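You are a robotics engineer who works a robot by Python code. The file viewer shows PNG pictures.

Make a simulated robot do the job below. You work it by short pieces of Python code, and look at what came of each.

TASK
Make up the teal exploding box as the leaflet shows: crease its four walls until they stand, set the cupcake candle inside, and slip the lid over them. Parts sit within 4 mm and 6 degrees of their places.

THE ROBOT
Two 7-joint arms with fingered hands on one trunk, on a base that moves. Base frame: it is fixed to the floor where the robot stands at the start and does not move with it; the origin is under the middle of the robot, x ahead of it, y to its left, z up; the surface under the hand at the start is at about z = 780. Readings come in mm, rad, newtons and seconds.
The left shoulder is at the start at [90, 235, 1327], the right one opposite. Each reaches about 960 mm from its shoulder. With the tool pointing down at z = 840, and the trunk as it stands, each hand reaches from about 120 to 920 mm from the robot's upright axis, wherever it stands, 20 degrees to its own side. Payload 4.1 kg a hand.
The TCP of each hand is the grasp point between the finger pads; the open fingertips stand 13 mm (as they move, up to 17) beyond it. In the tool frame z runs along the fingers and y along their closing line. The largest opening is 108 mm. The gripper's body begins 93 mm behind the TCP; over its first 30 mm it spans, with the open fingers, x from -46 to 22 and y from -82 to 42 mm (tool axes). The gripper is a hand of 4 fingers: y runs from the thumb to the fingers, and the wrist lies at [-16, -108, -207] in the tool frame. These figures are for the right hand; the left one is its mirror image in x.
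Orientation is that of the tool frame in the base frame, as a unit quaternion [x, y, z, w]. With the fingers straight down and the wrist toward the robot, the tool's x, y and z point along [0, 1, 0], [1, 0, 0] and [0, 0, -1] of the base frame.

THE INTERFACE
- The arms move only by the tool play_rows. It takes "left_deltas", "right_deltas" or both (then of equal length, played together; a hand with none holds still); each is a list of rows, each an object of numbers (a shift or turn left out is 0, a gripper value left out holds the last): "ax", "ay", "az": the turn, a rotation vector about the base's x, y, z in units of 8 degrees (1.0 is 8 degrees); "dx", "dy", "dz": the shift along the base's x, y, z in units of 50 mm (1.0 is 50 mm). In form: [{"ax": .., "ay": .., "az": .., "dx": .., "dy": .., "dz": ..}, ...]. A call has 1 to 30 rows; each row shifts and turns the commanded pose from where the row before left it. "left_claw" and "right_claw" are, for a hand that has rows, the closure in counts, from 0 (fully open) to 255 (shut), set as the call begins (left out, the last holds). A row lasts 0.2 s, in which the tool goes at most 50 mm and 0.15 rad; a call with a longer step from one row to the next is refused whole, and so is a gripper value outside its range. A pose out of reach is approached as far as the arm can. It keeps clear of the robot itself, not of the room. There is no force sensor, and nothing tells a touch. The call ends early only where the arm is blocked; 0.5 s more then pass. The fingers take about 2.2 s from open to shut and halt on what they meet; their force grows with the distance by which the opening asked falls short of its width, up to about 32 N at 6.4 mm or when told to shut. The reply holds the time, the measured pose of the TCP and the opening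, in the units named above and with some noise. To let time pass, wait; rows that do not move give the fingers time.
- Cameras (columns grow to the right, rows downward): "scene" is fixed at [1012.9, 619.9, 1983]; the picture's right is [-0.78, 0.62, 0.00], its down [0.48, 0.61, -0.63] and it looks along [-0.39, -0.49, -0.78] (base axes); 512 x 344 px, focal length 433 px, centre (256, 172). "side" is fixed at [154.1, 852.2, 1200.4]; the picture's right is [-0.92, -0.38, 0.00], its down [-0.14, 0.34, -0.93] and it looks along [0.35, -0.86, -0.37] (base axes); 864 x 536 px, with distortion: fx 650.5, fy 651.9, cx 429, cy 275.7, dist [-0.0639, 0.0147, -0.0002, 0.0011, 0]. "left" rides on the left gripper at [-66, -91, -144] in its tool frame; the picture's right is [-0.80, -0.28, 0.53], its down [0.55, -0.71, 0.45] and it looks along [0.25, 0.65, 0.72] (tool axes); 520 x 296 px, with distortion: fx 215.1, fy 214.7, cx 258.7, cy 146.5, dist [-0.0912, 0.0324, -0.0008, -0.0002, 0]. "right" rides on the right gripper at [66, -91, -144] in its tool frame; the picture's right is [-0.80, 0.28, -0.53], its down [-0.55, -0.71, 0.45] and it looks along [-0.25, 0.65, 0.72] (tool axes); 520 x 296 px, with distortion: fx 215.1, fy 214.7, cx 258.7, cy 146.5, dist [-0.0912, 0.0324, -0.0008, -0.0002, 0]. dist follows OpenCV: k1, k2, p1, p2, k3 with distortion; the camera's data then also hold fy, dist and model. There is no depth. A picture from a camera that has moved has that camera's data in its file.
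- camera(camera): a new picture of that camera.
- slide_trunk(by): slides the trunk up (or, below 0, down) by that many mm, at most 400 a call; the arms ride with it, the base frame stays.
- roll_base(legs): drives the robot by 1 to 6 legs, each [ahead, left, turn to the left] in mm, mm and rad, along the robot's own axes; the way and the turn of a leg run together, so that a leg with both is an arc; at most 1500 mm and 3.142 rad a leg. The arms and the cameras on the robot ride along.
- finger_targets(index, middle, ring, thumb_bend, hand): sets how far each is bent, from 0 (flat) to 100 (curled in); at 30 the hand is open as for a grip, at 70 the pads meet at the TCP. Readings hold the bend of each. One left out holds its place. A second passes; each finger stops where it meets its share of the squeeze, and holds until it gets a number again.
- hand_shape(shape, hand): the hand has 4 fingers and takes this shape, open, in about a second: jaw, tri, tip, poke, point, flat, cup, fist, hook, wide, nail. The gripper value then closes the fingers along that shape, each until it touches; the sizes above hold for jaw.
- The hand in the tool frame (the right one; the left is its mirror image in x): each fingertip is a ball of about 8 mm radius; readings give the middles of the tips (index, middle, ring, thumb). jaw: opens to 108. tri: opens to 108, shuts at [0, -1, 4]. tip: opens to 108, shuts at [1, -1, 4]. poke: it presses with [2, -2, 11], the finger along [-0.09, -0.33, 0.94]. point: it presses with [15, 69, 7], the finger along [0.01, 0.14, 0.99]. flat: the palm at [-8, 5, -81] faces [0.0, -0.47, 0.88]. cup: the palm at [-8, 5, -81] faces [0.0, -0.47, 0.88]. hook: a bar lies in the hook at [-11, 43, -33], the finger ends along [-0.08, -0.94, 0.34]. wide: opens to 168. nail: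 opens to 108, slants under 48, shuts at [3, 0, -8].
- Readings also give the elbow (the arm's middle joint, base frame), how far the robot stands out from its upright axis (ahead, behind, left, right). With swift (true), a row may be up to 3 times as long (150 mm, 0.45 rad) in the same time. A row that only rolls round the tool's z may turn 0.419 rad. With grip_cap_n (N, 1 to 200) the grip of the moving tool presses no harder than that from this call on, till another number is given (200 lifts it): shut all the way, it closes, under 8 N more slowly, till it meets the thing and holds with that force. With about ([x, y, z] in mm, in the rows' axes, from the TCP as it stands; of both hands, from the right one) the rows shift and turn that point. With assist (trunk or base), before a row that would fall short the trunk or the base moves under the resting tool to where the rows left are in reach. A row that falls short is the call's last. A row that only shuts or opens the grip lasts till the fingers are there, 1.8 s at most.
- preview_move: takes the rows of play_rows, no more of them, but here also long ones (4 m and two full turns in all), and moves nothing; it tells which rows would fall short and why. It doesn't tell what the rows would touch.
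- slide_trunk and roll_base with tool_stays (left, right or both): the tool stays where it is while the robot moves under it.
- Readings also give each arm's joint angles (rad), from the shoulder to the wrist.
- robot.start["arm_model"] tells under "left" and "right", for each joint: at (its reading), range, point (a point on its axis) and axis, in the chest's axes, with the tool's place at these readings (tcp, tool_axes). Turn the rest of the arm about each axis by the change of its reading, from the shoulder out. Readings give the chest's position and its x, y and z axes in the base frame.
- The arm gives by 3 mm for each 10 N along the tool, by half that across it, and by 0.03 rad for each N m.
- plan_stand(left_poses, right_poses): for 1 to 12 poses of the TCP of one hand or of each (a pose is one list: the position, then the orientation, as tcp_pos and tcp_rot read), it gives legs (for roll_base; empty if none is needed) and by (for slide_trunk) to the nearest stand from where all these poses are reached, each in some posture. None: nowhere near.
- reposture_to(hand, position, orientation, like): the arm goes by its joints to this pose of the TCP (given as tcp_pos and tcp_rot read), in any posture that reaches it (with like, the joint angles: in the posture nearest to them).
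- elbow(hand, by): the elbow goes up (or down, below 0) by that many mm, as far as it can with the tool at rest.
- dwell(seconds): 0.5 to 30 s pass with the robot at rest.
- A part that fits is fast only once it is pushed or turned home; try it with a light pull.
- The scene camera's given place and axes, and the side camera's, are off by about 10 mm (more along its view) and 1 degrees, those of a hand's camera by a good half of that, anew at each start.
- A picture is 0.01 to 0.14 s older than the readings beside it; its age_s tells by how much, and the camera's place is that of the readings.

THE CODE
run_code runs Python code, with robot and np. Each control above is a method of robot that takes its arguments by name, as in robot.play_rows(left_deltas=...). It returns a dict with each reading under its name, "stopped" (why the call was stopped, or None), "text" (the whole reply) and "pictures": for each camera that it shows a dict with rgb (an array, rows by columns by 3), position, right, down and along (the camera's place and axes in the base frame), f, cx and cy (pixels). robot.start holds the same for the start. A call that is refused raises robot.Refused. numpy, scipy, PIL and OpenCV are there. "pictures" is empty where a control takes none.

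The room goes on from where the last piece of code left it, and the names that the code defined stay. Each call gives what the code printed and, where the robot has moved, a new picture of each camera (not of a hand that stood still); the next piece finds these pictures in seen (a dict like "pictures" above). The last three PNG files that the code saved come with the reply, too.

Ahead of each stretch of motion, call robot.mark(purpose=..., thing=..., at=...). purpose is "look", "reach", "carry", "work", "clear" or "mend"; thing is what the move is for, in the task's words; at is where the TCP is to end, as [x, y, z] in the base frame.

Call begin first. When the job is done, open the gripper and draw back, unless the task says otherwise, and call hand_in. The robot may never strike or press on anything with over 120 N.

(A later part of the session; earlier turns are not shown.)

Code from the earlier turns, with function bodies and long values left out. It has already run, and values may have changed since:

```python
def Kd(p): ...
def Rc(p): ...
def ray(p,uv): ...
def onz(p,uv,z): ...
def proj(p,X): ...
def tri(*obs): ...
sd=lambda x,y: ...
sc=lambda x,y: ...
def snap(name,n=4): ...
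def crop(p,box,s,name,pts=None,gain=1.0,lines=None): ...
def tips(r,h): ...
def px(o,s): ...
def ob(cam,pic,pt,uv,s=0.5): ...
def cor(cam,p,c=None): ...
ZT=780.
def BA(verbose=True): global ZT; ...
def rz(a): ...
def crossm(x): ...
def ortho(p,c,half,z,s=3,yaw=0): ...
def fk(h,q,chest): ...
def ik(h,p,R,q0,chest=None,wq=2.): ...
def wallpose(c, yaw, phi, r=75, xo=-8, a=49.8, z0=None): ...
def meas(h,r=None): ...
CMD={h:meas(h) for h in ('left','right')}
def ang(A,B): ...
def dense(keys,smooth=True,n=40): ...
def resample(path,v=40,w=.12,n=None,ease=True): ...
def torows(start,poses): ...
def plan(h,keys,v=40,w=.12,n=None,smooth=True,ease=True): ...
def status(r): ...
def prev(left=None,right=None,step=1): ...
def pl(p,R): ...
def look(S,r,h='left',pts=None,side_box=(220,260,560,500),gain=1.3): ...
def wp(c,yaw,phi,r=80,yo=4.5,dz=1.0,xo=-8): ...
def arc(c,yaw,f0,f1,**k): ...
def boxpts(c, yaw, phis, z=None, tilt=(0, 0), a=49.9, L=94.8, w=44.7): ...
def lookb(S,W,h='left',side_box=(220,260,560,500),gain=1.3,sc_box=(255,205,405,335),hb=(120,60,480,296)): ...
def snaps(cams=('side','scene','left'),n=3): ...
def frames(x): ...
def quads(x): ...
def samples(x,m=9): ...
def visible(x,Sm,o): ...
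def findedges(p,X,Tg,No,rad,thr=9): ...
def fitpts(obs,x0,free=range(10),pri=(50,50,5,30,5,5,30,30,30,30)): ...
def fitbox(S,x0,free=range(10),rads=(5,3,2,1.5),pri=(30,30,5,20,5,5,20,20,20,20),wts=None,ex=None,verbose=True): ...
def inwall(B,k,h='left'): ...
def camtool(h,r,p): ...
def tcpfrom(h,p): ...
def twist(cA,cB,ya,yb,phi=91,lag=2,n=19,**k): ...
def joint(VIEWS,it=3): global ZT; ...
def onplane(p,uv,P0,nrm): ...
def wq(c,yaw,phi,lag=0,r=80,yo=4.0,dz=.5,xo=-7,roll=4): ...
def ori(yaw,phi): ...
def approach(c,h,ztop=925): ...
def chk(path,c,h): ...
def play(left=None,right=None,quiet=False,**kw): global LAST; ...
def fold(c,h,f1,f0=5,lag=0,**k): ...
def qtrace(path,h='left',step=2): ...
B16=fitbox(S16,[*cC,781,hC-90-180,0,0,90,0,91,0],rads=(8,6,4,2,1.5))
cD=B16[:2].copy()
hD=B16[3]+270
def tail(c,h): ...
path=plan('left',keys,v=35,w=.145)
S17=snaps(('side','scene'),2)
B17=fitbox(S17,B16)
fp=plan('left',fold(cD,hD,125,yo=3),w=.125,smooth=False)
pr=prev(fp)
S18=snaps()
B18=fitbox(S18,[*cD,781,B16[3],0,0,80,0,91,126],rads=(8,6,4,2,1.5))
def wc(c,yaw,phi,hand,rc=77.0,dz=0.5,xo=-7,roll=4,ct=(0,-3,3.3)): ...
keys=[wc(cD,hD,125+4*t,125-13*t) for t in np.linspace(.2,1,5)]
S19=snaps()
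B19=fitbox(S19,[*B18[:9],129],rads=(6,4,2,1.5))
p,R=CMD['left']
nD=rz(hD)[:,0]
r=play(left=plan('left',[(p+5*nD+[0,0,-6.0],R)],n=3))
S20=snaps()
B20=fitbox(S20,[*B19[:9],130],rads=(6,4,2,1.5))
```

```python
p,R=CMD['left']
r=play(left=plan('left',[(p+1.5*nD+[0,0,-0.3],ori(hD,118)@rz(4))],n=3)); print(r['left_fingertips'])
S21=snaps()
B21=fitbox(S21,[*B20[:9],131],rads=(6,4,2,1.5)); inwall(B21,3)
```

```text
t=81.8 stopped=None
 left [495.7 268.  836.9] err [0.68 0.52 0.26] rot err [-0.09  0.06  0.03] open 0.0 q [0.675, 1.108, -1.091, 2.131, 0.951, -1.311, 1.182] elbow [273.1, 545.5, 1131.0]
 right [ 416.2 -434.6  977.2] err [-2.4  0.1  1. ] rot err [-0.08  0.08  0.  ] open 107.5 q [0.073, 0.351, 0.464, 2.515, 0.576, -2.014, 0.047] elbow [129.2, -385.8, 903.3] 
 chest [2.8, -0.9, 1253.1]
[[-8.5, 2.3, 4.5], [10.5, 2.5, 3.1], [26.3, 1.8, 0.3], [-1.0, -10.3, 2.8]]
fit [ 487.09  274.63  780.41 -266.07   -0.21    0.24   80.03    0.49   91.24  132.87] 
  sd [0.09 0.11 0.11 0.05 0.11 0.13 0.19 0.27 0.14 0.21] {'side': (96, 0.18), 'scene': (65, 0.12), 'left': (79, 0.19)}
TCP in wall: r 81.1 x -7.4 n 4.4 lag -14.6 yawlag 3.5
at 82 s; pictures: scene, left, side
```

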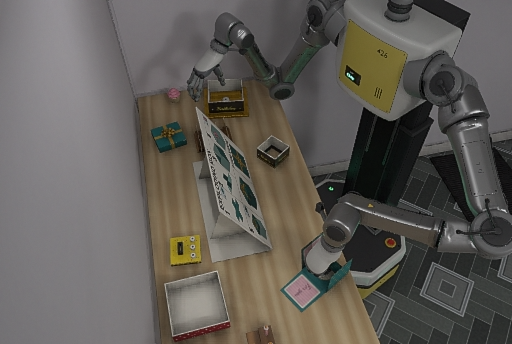

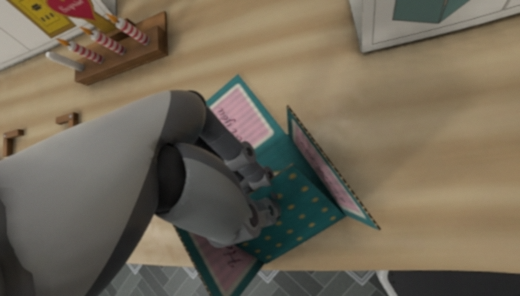

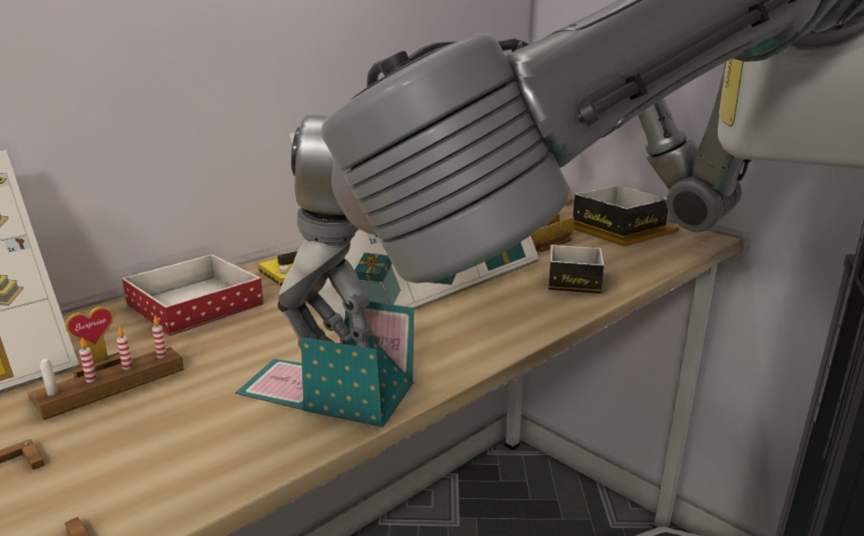

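```python
cE=np.array([484.,274.])
back=[wq(B21[:2]+(cE-B21[:2])*t,hD,128-22*t,-11+10*t,yo=3.5,r=80.5) for t in np.linspace(0,1,5)]
tw=[wq(cE,hD-3-175*t,103-6*min(1,1.5*t)-6*t**6,-2-2*t,yo=3,dz=1,r=80.5) for t in np.linspace(0,1,24)]
path=plan('left',back+tw,w=.145,v=30,smooth=False); print(len(path))
print(qtrace(path,step=3))
pr=prev(path)
assert 'every row' in pr['text']
robot.mark(purpose='carry',thing='turn the box blank so the last wall overhangs',at=list(map(float,path[-1][0])))
r=play(left=path,left_claw=255,grip_cap_n=25)
robot.mark(purpose='clear',thing='let go of the third wall',at=list(map(float,CMD['left'][0])))
r=play(left=[CMD['left']],left_claw=175,quiet=True)
S22=snaps()
B22=fitbox(S22,[*cE,780.5,hD-175-270+360,0,0,80,0,91,92],rads=(8,6,4,2,1.5)); inwall(B22,3); lookb(S22,quads(B22))
```

```text
25
[[ 0.47  1.21 -1.07  2.39  0.49 -1.25  1.29  0.22]
 [ 0.51  1.34 -1.12  2.35  0.61 -0.92  0.85  0.21]
 [ 0.63  1.41 -1.21  2.29  0.96 -0.68  0.25  0.42]
 [ 0.71  1.39 -1.15  2.17  1.51 -0.74 -0.54  0.59]
 [ 0.76  1.3  -1.08  2.    1.83 -1.02 -1.14  0.34]
 [ 0.85  1.17 -1.08  1.83  1.94 -1.31 -1.55  0.2 ]
 [ 0.95  1.04 -1.13  1.7   1.93 -1.57 -1.88  0.15]
 [ 1.04  0.92 -1.22  1.59  1.9  -1.77 -2.17  0.13]]
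every row is in reach
left fingertips at the last pose, as now bent (base frame): [[526.0, 295.0, 858.0], [526.0, 276.0, 859.0], [527.0, 259.0, 862.0], [539.0, 287.0, 858.0]]
t=87.3 stopped=None
 left [529.3 286.4 862.1] err [0.65 0.41 0.  ] rot err [ 0.02  0.34 -0.14] open 0.0 q [1.129, 0.918, -1.36, 1.593, 1.955, -1.71, -2.232] elbow [391.2, 462.2, 1197.2]
 right [ 416.2 -434.7  977.1] err [-2.4  0.   0.9] rot err [-0.08  0.08  0.  ] open 107.5 q [0.07, 0.347, 0.466, 2.517, 0.574, -2.011, 0.045] elbow [127.1, -382.4, 903.4] 
 chest [4.5, -0.5, 1255.8]
fit [484.78 273.22 779.28 -87.33  -0.39  -0.27  81.27   1.38  90.02  89.88] 
  sd [0.11 0.2  0.12 0.13 0.12 0.13 0.3  0.25 0.29 0.13] {'side': (123, 0.19), 'scene': (26, 0.2), 'left': (35, 0.49)}
TCP in wall: r 83.3 x -10.8 n 5.8 lag -2.6 yawlag 0.3
at 89 s; pictures: scene, left, side, a.png, b.png, c.png
```

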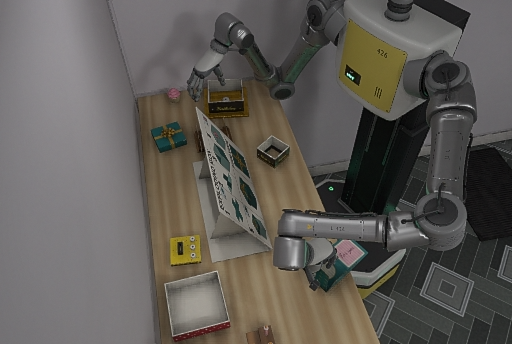

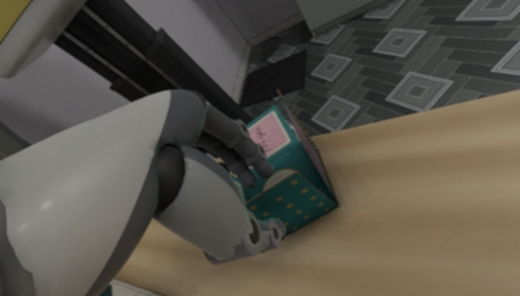

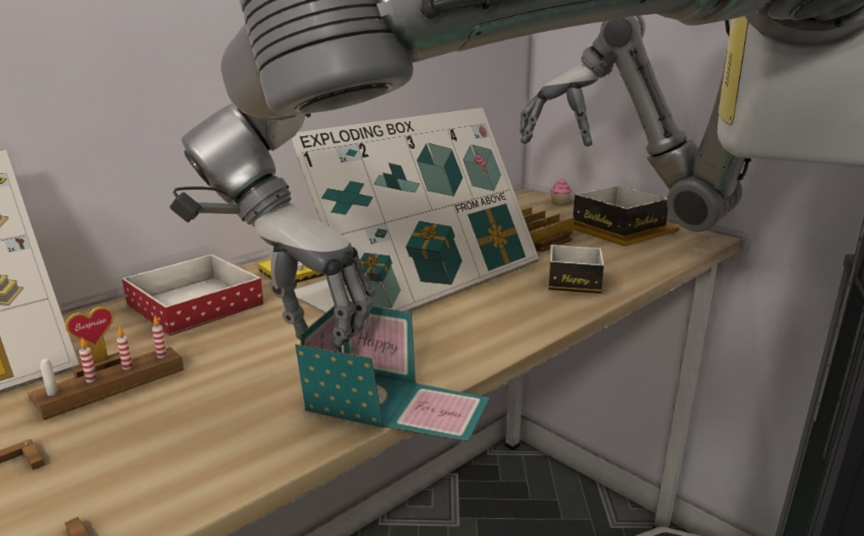

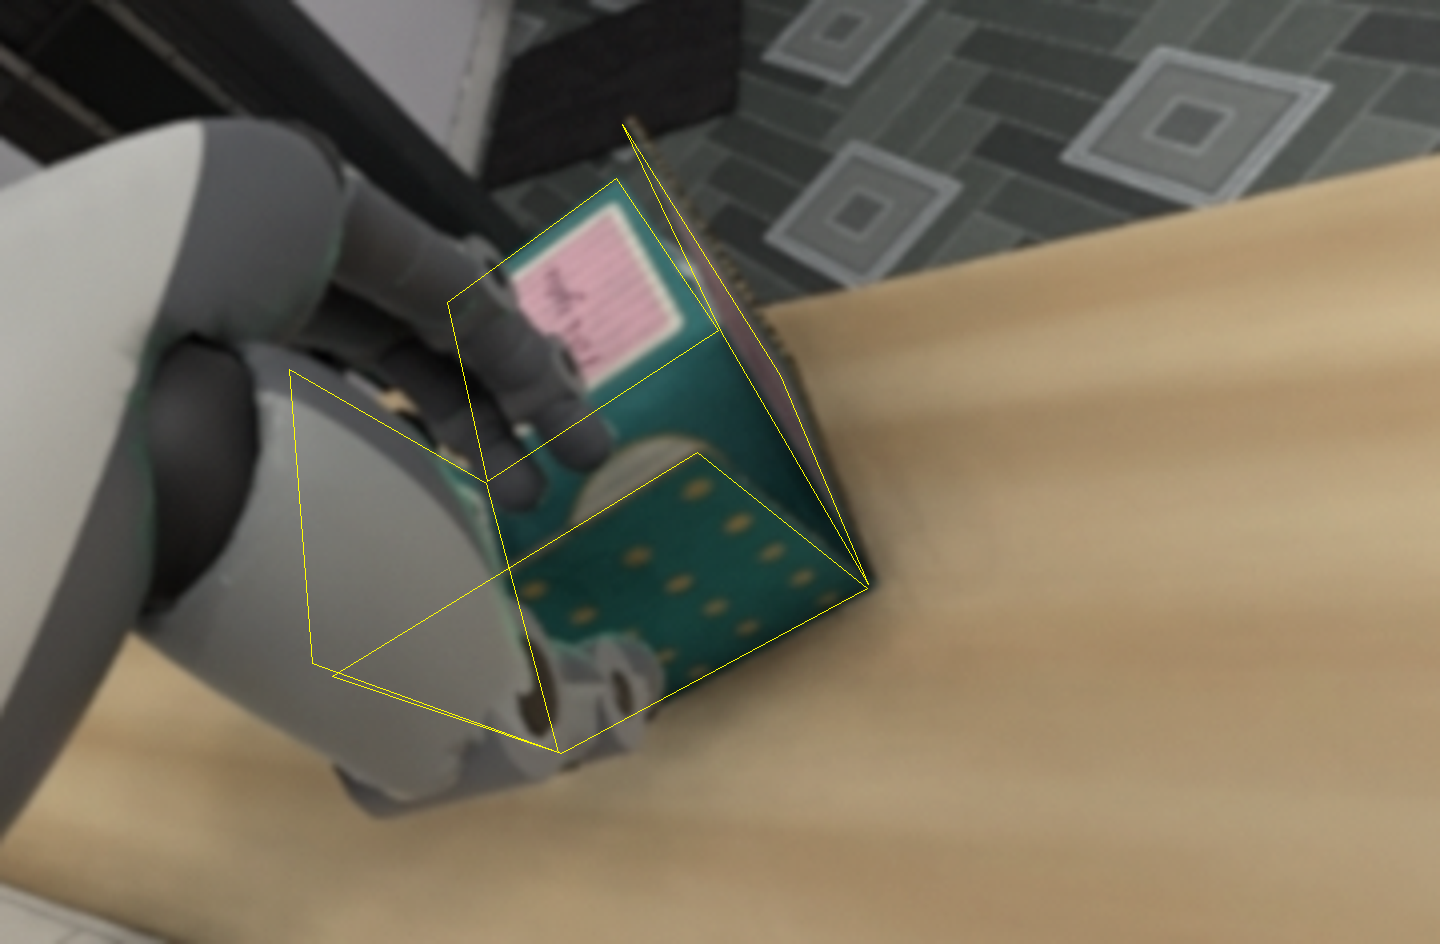

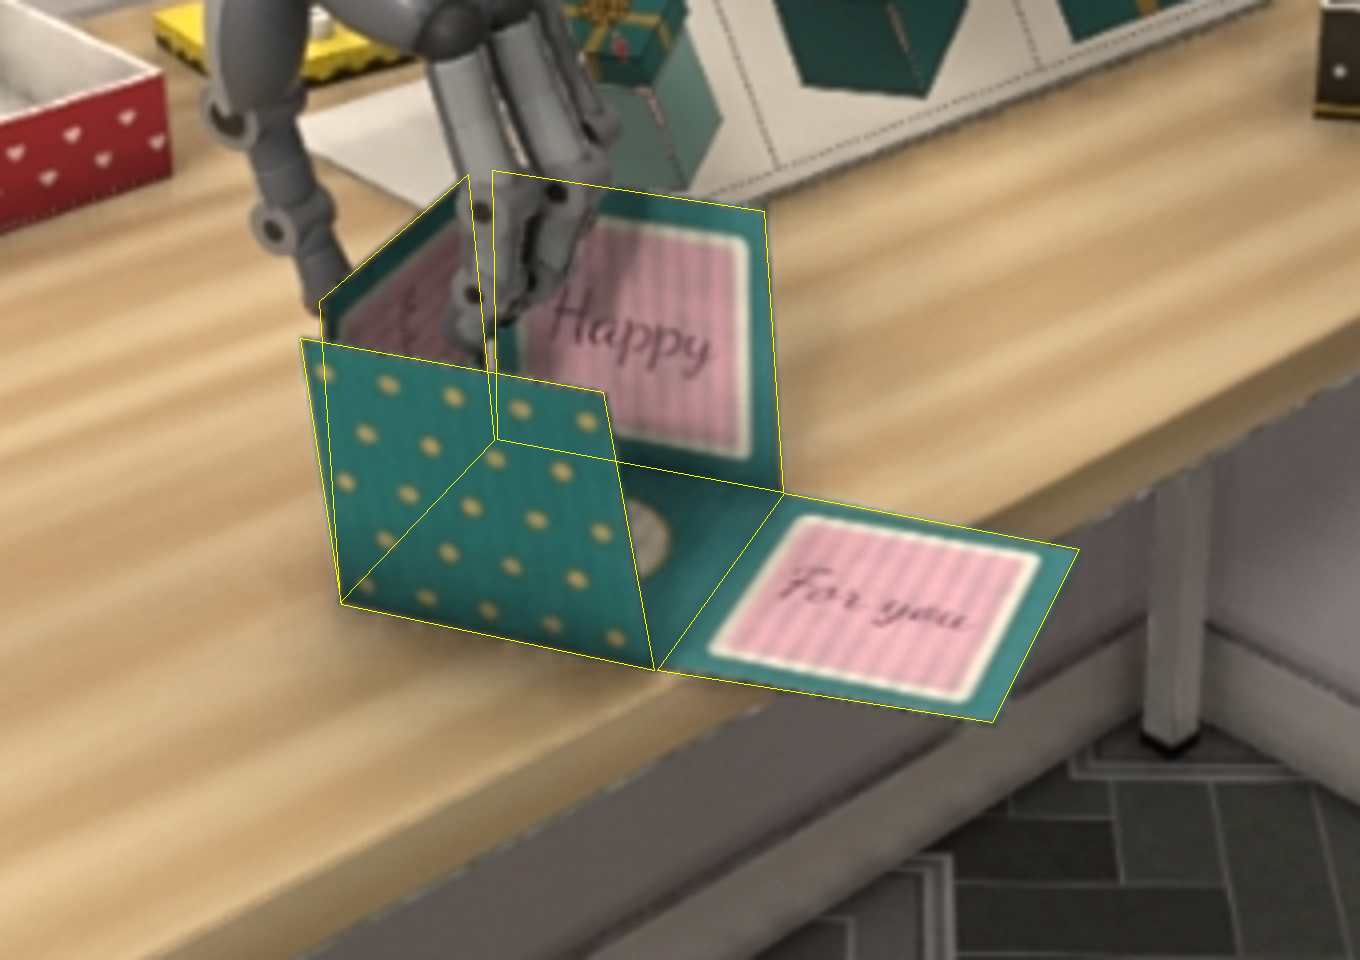

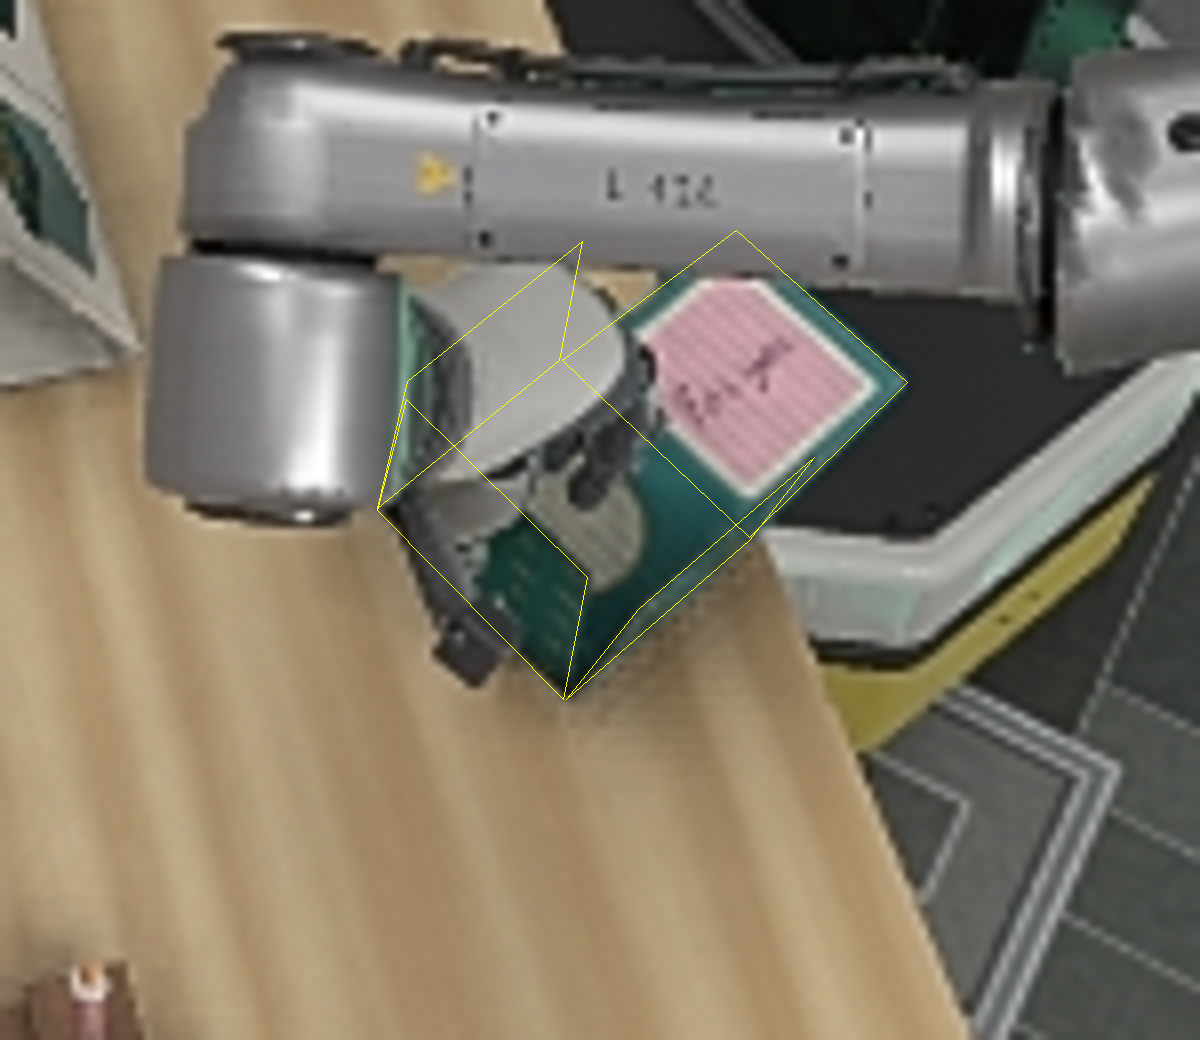

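```python
REST=[0,1,3,6,7,8,9]
def fitrest(S,x0,**k):
    x0=np.array(x0,float); x0[2]=ZT+.5; x0[4:6]=0
    return fitbox(S,x0,free=REST,wts={'left':.5,'right':.5},**k)
B22=fitrest(S22,B22)
def sq(c,h,fx,fo,sx=72,so=50,xo=-6,extra=0,dz=0):
    a,b=np.radians(fx),np.radians(fo)
    th=np.array([-sx*np.cos(a)-8*np.sin(a),sx*np.sin(a)-8*np.cos(a)]); fi=np.array([100.2+so*np.cos(b)+8*np.sin(b),so*np.sin(b)-8*np.cos(b)])
    d=fi-th; hand=90-np.degrees(np.arctan2(d[1],d[0])); R=ori(h,hand); m=(th+fi)/2
    p=np.r_[c,ZT+.5]+(m[0]-50.1)*rz(h)[:,0]+[0,0,m[1]+dz]+xo*R[:,0]-3.2*R[:,2]
    return (p,R),np.linalg.norm(d)-15.6+extra,hand
cF=B22[:2].copy(); hA=B22[3]
for a,b in [(80,91),(100,101),(115,108),(125,110),(131.7,111)]: s=sq(cF,hA,a,b); print(s[0][0],s[1:])
p0,R0=CMD['left']
robot.mark(purpose='clear',thing='lift off the third wall',at=list(map(float,p0+[0,0,40])))
r=play(left=plan('left',[(p0+[0,0,22],R0),(p0+[-4,0,40],ori(-170,92))],v=20),quiet=True)
robot.mark(purpose='reach',thing='first wall, to crease it again',at=list(map(float,sq(cF,hA,80,91)[0][0])))
r=robot.hand_shape(shape='wide',hand='left'); LAST=r; print(r['left_fingertips'],r['left_opening'])
g0=sq(cF,hA,80,91,dz=2)[0]
keys=[((CMD['left'][0]+g0[0])/2*[1,1,0]+[0,0,905],ori(-128,98)),(g0[0]*[1,1,0]+[0,0,897],ori(hA-3,99)),g0]
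path=plan('left',keys,v=25,w=.145); print(len(path)); print(qtrace(path,step=3)); pr=prev(path)
S23=snaps(); B23=fitrest(S23,B22)
```

```text
fit [484.19 274.71 780.66 -86.88   0.     0.    80.33   1.44  90.58  90.32] 
  sd [0.11 0.19 0.   0.11 0.   0.   0.23 0.19 0.29 0.13] {'side': (122, 0.17), 'scene': (21, 0.16), 'left': (27, 0.82)}
[477.87 280.52 843.65] (np.float64(113.5701569984052), np.float64(98.63116413305681))
[478.32 272.2  845.23] (np.float64(80.76063779800468), np.float64(103.00676484128529))
[478.67 265.9  843.08] (np.float64(56.03900903675038), np.float64(105.05681242498636))
[478.93 261.05 840.41] (np.float64(41.96249558328926), np.float64(103.91911500815445))
[479.09 258.04 838.11] (np.float64(33.167749491482255), np.float64(101.27361263177986))
[[-9.0, 89.3, -16.9], [8.8, 88.9, -17.2], [27.9, 86.5, -18.8], [9.8, -89.3, -15.9]] 165.3
14
[[ 1.13  1.12 -1.31  1.83  2.   -1.43 -1.78  0.1 ]
 [ 1.08  1.23 -1.3   1.97  1.94 -1.19 -1.42  0.16]
 [ 1.03  1.32 -1.31  2.11  1.8  -0.96 -0.99  0.23]
 [ 0.93  1.34 -1.34  2.16  1.57 -0.79 -0.63  0.26]]
every row is in reach
left fingertips at the last pose, as now bent (base frame): [[473.0, 189.0, 849.0], [491.0, 189.0, 849.0], [510.0, 193.0, 851.0], [483.0, 366.0, 874.0]]
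fit [484.21 274.64 780.66 -86.98   0.     0.    80.62   1.59  90.41  90.15] 
  sd [0.09 0.16 0.   0.09 0.   0.   0.18 0.16 0.24 0.12] {'side': (143, 0.18), 'scene': (31, 0.19), 'left': (71, 0.21)}
at 91 s; pictures: scene, left, side
```

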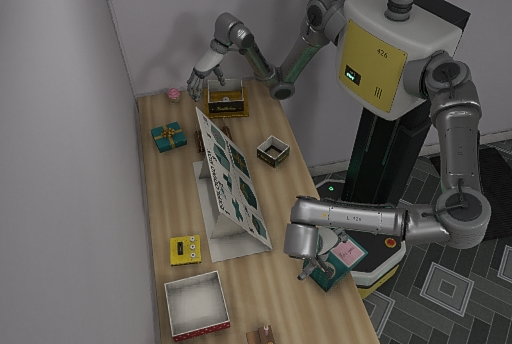

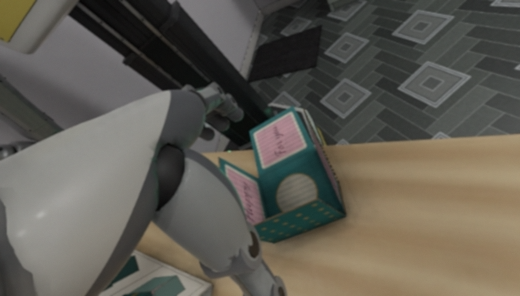

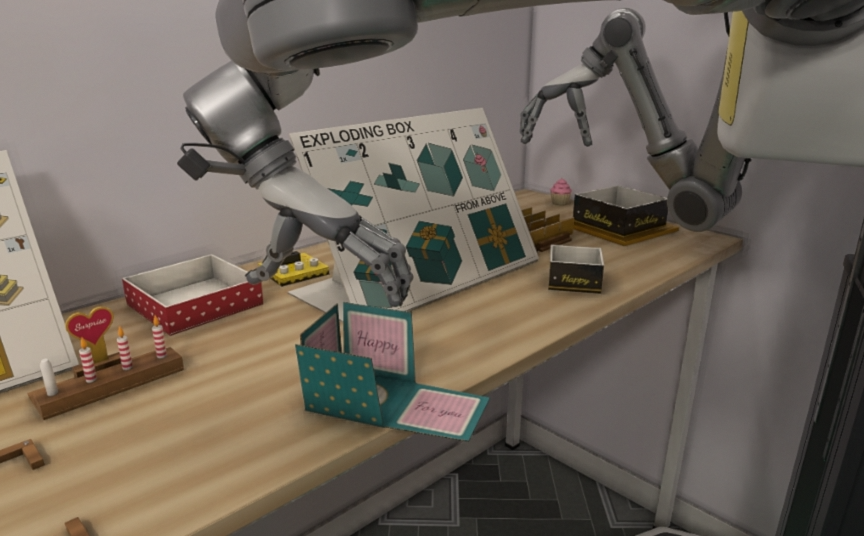

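```python
r=play(left=path,quiet=True)
robot.mark(purpose='work',thing='crease the first wall again',at=list(map(float,sq(cF,hA,131.7,111)[0][0])))
cw=lambda o:int(round(255*(1-o/168)))
g1,o1,_=sq(cF,hA,100,101)
r=play(left=[CMD['left']]*3+plan('left',[g1],n=4),left_claw=cw(o1),grip_cap_n=12); print(r['left_fingertips'],r['left_bend'])
S24=snaps(); B24=fitbox(S24,[*B23[:6],100,1,101,90],rads=(8,6,4,2,1.5),wts={'left':.6}); lookb(S24,quads(B24))
```

```text
t=97.1 stopped=None
 left [479.1 271.9 843.1] err [ 0.78 -0.3  -2.13] rot err [-0.02  0.09  0.12] open 110.1 q [0.935, 1.276, -1.414, 2.161, 1.391, -0.794, -0.469] elbow [286.0, 567.8, 1217.7]
 right [ 417.  -434.6  976.4] err [-1.6  0.1  0.2] rot err [-0.08  0.08  0.  ] open 107.5 q [0.07, 0.347, 0.464, 2.513, 0.572, -2.009, 0.044] elbow [124.6, -382.7, 902.3] 
 chest [3.2, -0.4, 1256.9]
[[-8.6, 40.6, 6.1], [10.5, 43.0, 3.6], [27.3, 39.7, 0.0], [8.7, -78.8, -8.8]] [45.0, 44.0, 47.0, 7.0]
fit [483.3  282.41 780.98 -87.85  -0.55   0.26  92.97   1.39 100.43  90.5 ] 
  sd [0.11 0.23 0.18 0.14 0.19 0.15 0.39 0.32 0.16 0.15] {'side': (112, 0.22), 'scene': (48, 0.43), 'left': (66, 0.61)}
at 97 s; pictures: scene, left, side, a.png, b.png, c.png
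```

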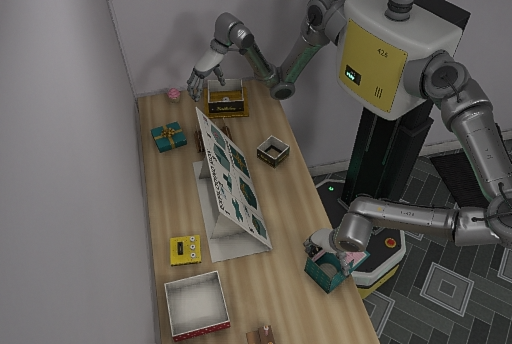

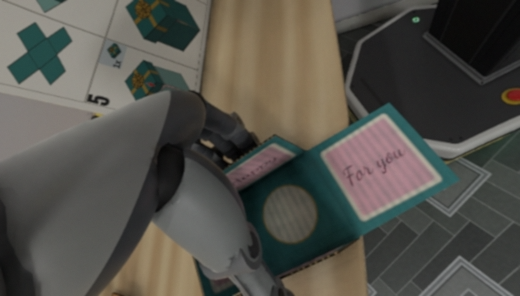

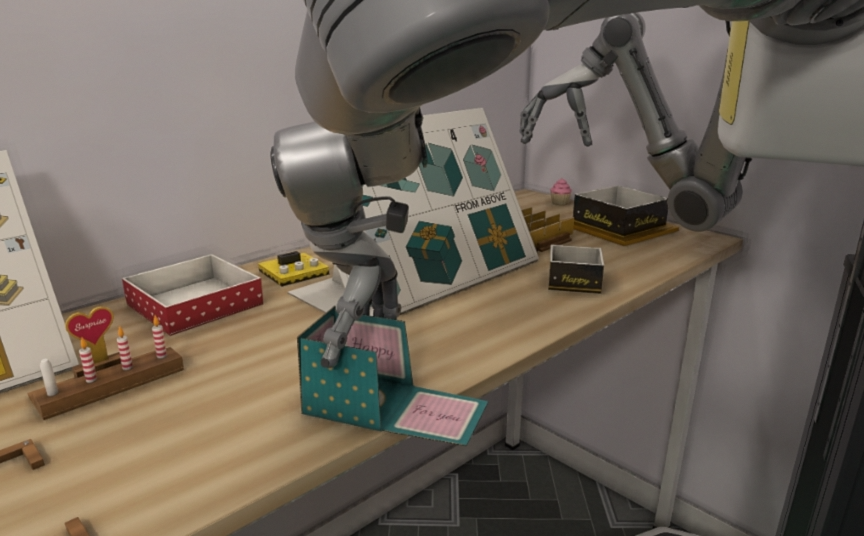

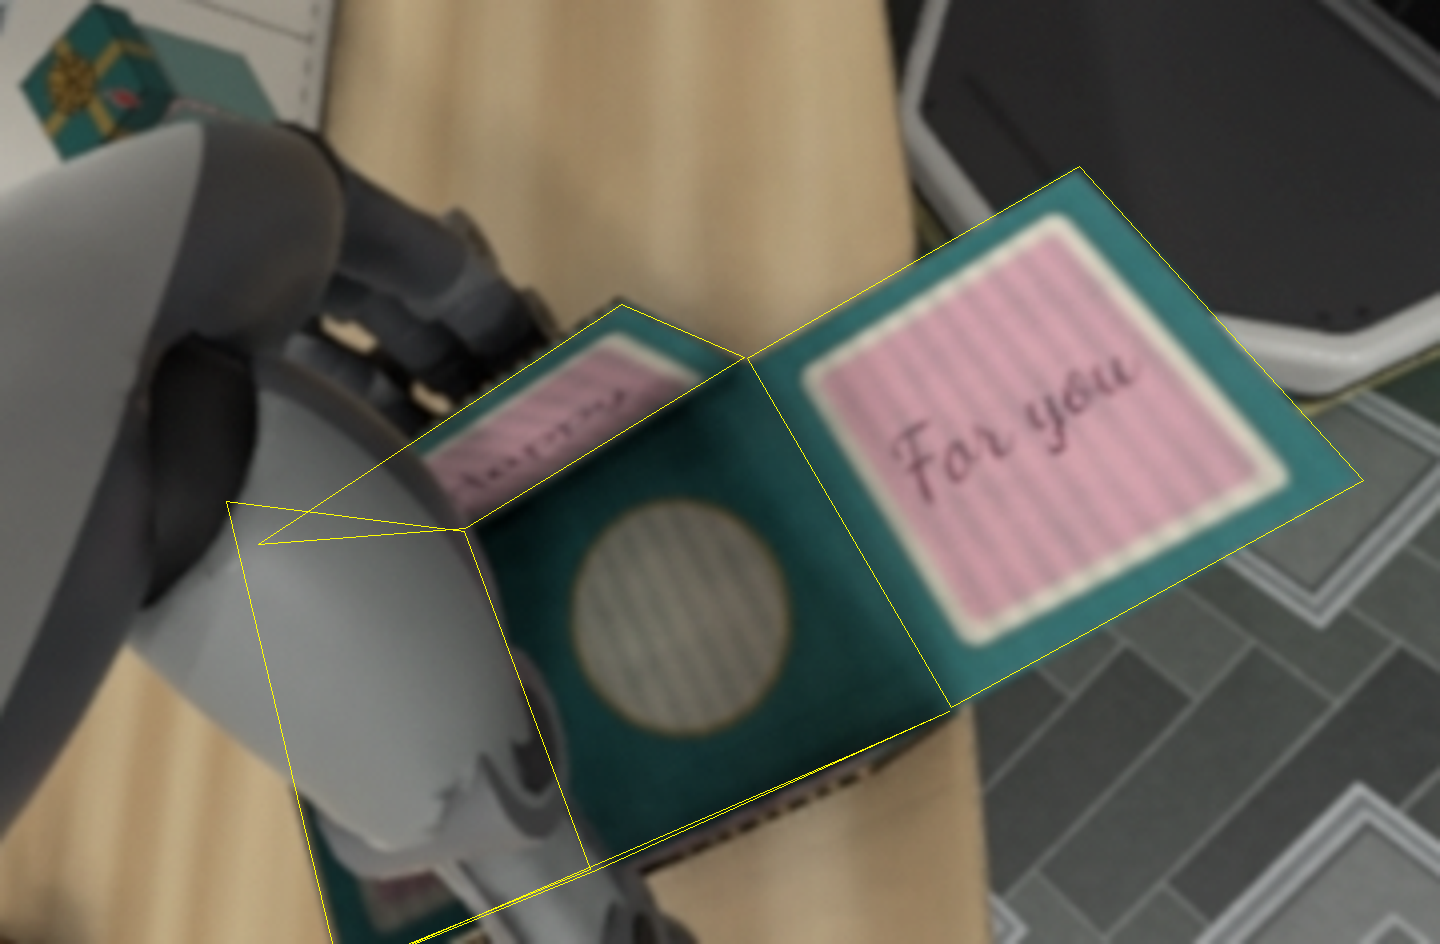

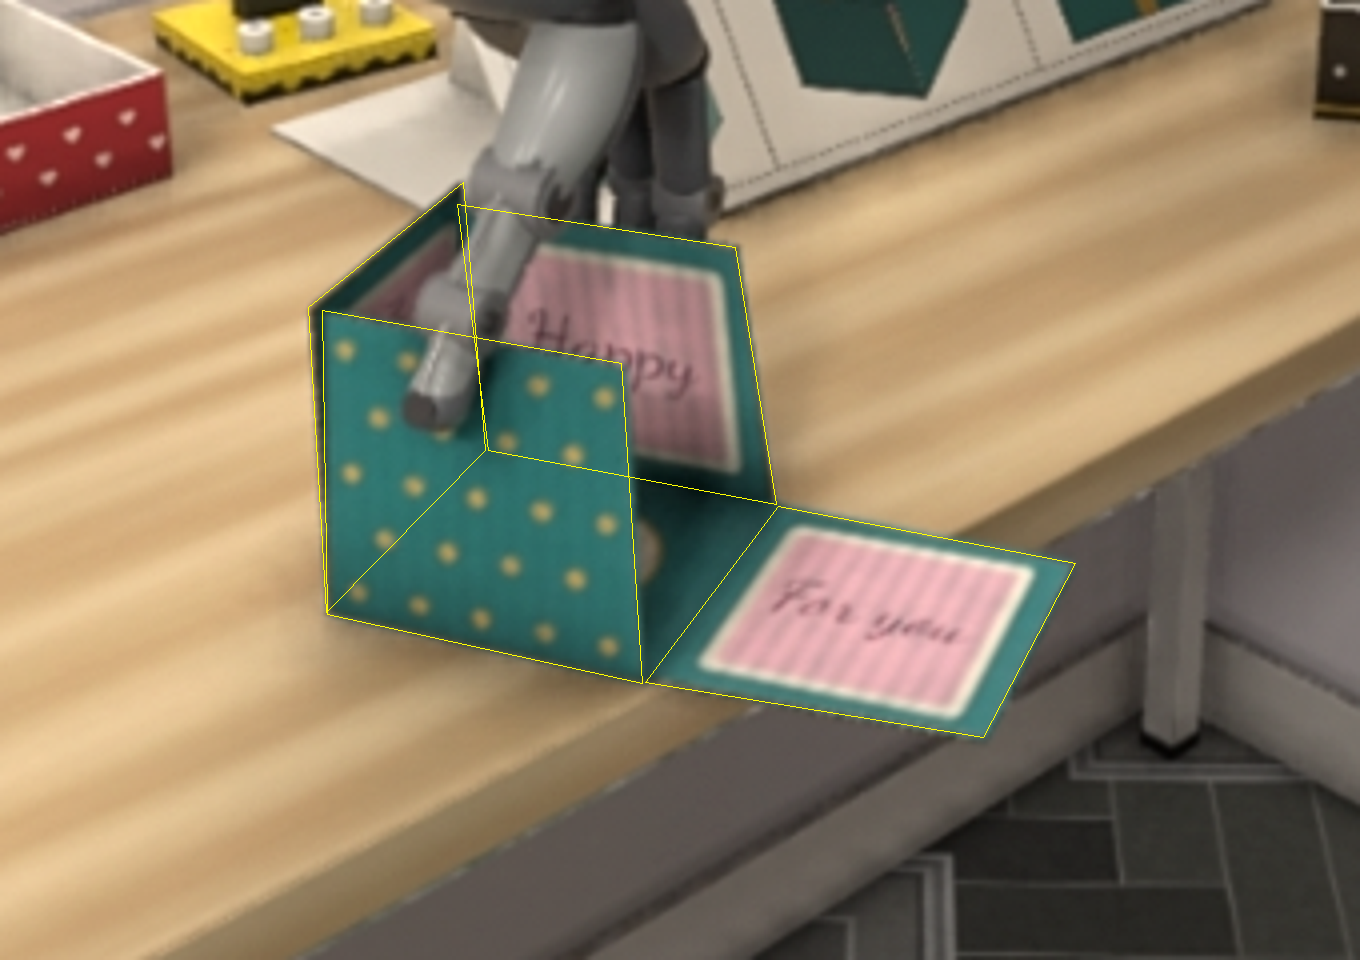

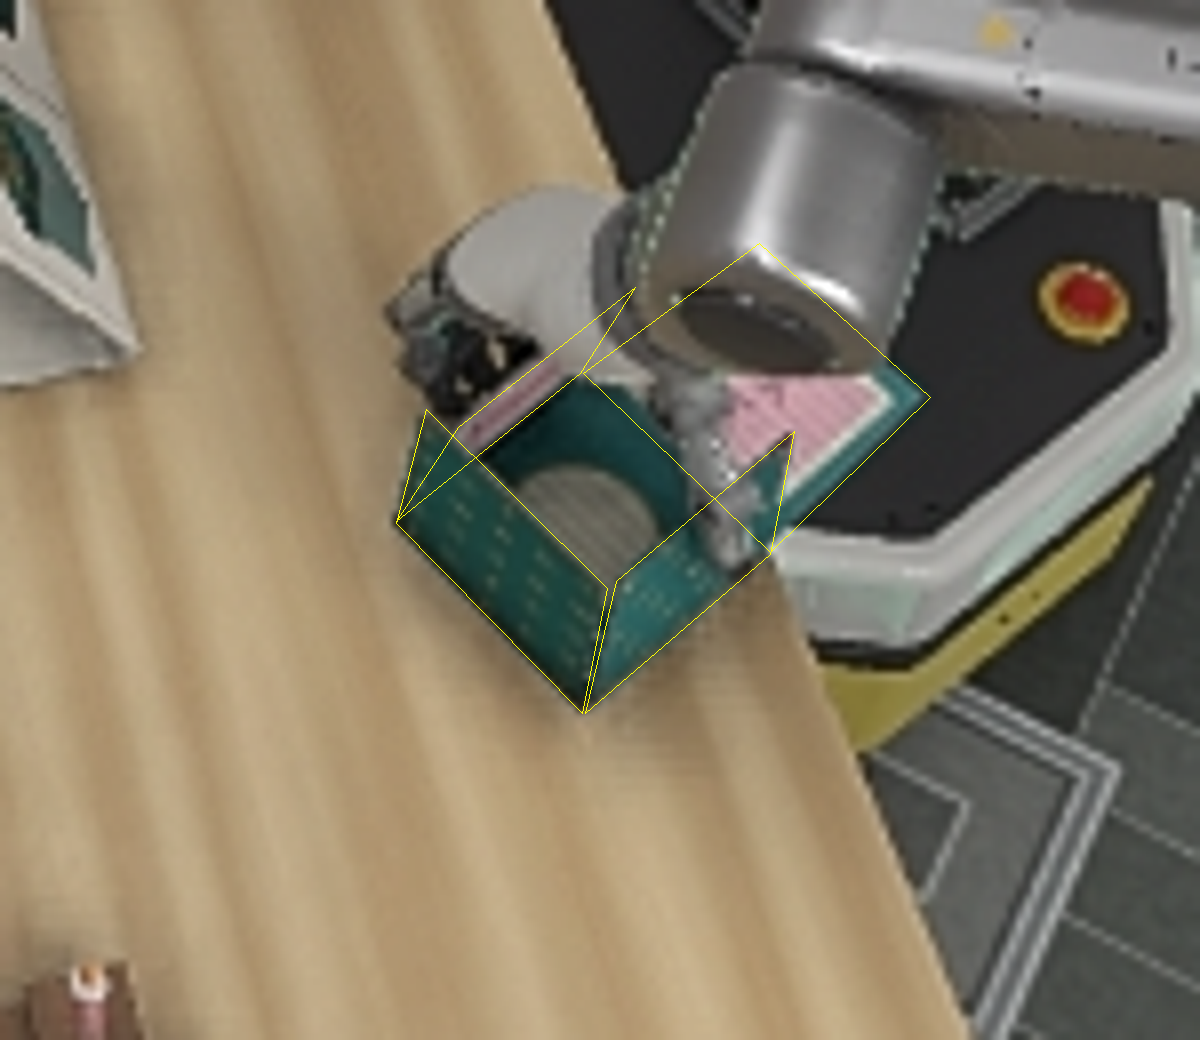

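```python
r=robot.finger_targets(thumb_bend=38,hand='left'); LAST=r; status(r); print(r['left_fingertips'],r['left_bend'])
S25=snaps(); B25=fitbox(S25,[484,276,780.6,-88,0,0,102,1,103,90],rads=(10,8,6,4,2,1.5),wts={'left':.6}); lookb(S25,quads(B25))
def inbox(B,k,r=None,h='left'):
    c,R,F=frames(B); H=F[k][0]; n=R@rz(90*k)[:,0]; l=F[k][2]
    t=tips(r or LAST,h)-H; return np.stack([t@n,t@l,t@R[:,2]],1)
print(inbox(B25,0))
```

```text
t=98.7 stopped=None
 left [479.3 272.  843.1] err [ 0.98 -0.2  -2.13] rot err [-0.14  0.09  0.12] open 86.3 q [0.934, 1.276, -1.414, 2.159, 1.393, -0.792, -0.471] elbow [285.8, 564.2, 1219.0]
 right [ 417.1 -434.5  976.4] err [-1.5  0.2  0.2] rot err [-0.08  0.08  0.  ] open 107.5 q [0.07, 0.347, 0.464, 2.513, 0.572, -2.009, 0.044] elbow [124.6, -382.7, 902.3] 
 chest [3.3, -0.4, 1256.9]
[[-9.0, 47.5, 5.3], [10.4, 49.1, 3.9], [26.9, 48.2, -0.2], [5.9, -51.9, 2.9]] [40.0, 40.0, 40.0, 37.0]
fit [483.   284.09 781.39 -86.97  -0.03   0.34 104.64   1.66  93.07  90.46] 
  sd [0.09 0.16 0.16 0.1  0.16 0.13 0.25 0.27 0.17 0.13] {'side': (109, 0.14), 'scene': (52, 0.55), 'left': (93, 0.26)}
[[106.86 -13.22  46.3 ]
 [108.66   6.19  47.3 ]
 [108.61  22.69  51.48]
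 [ 10.3    1.36  70.2 ]]
at 99 s; pictures: scene, left, side, a.png, b.png, c.png
```

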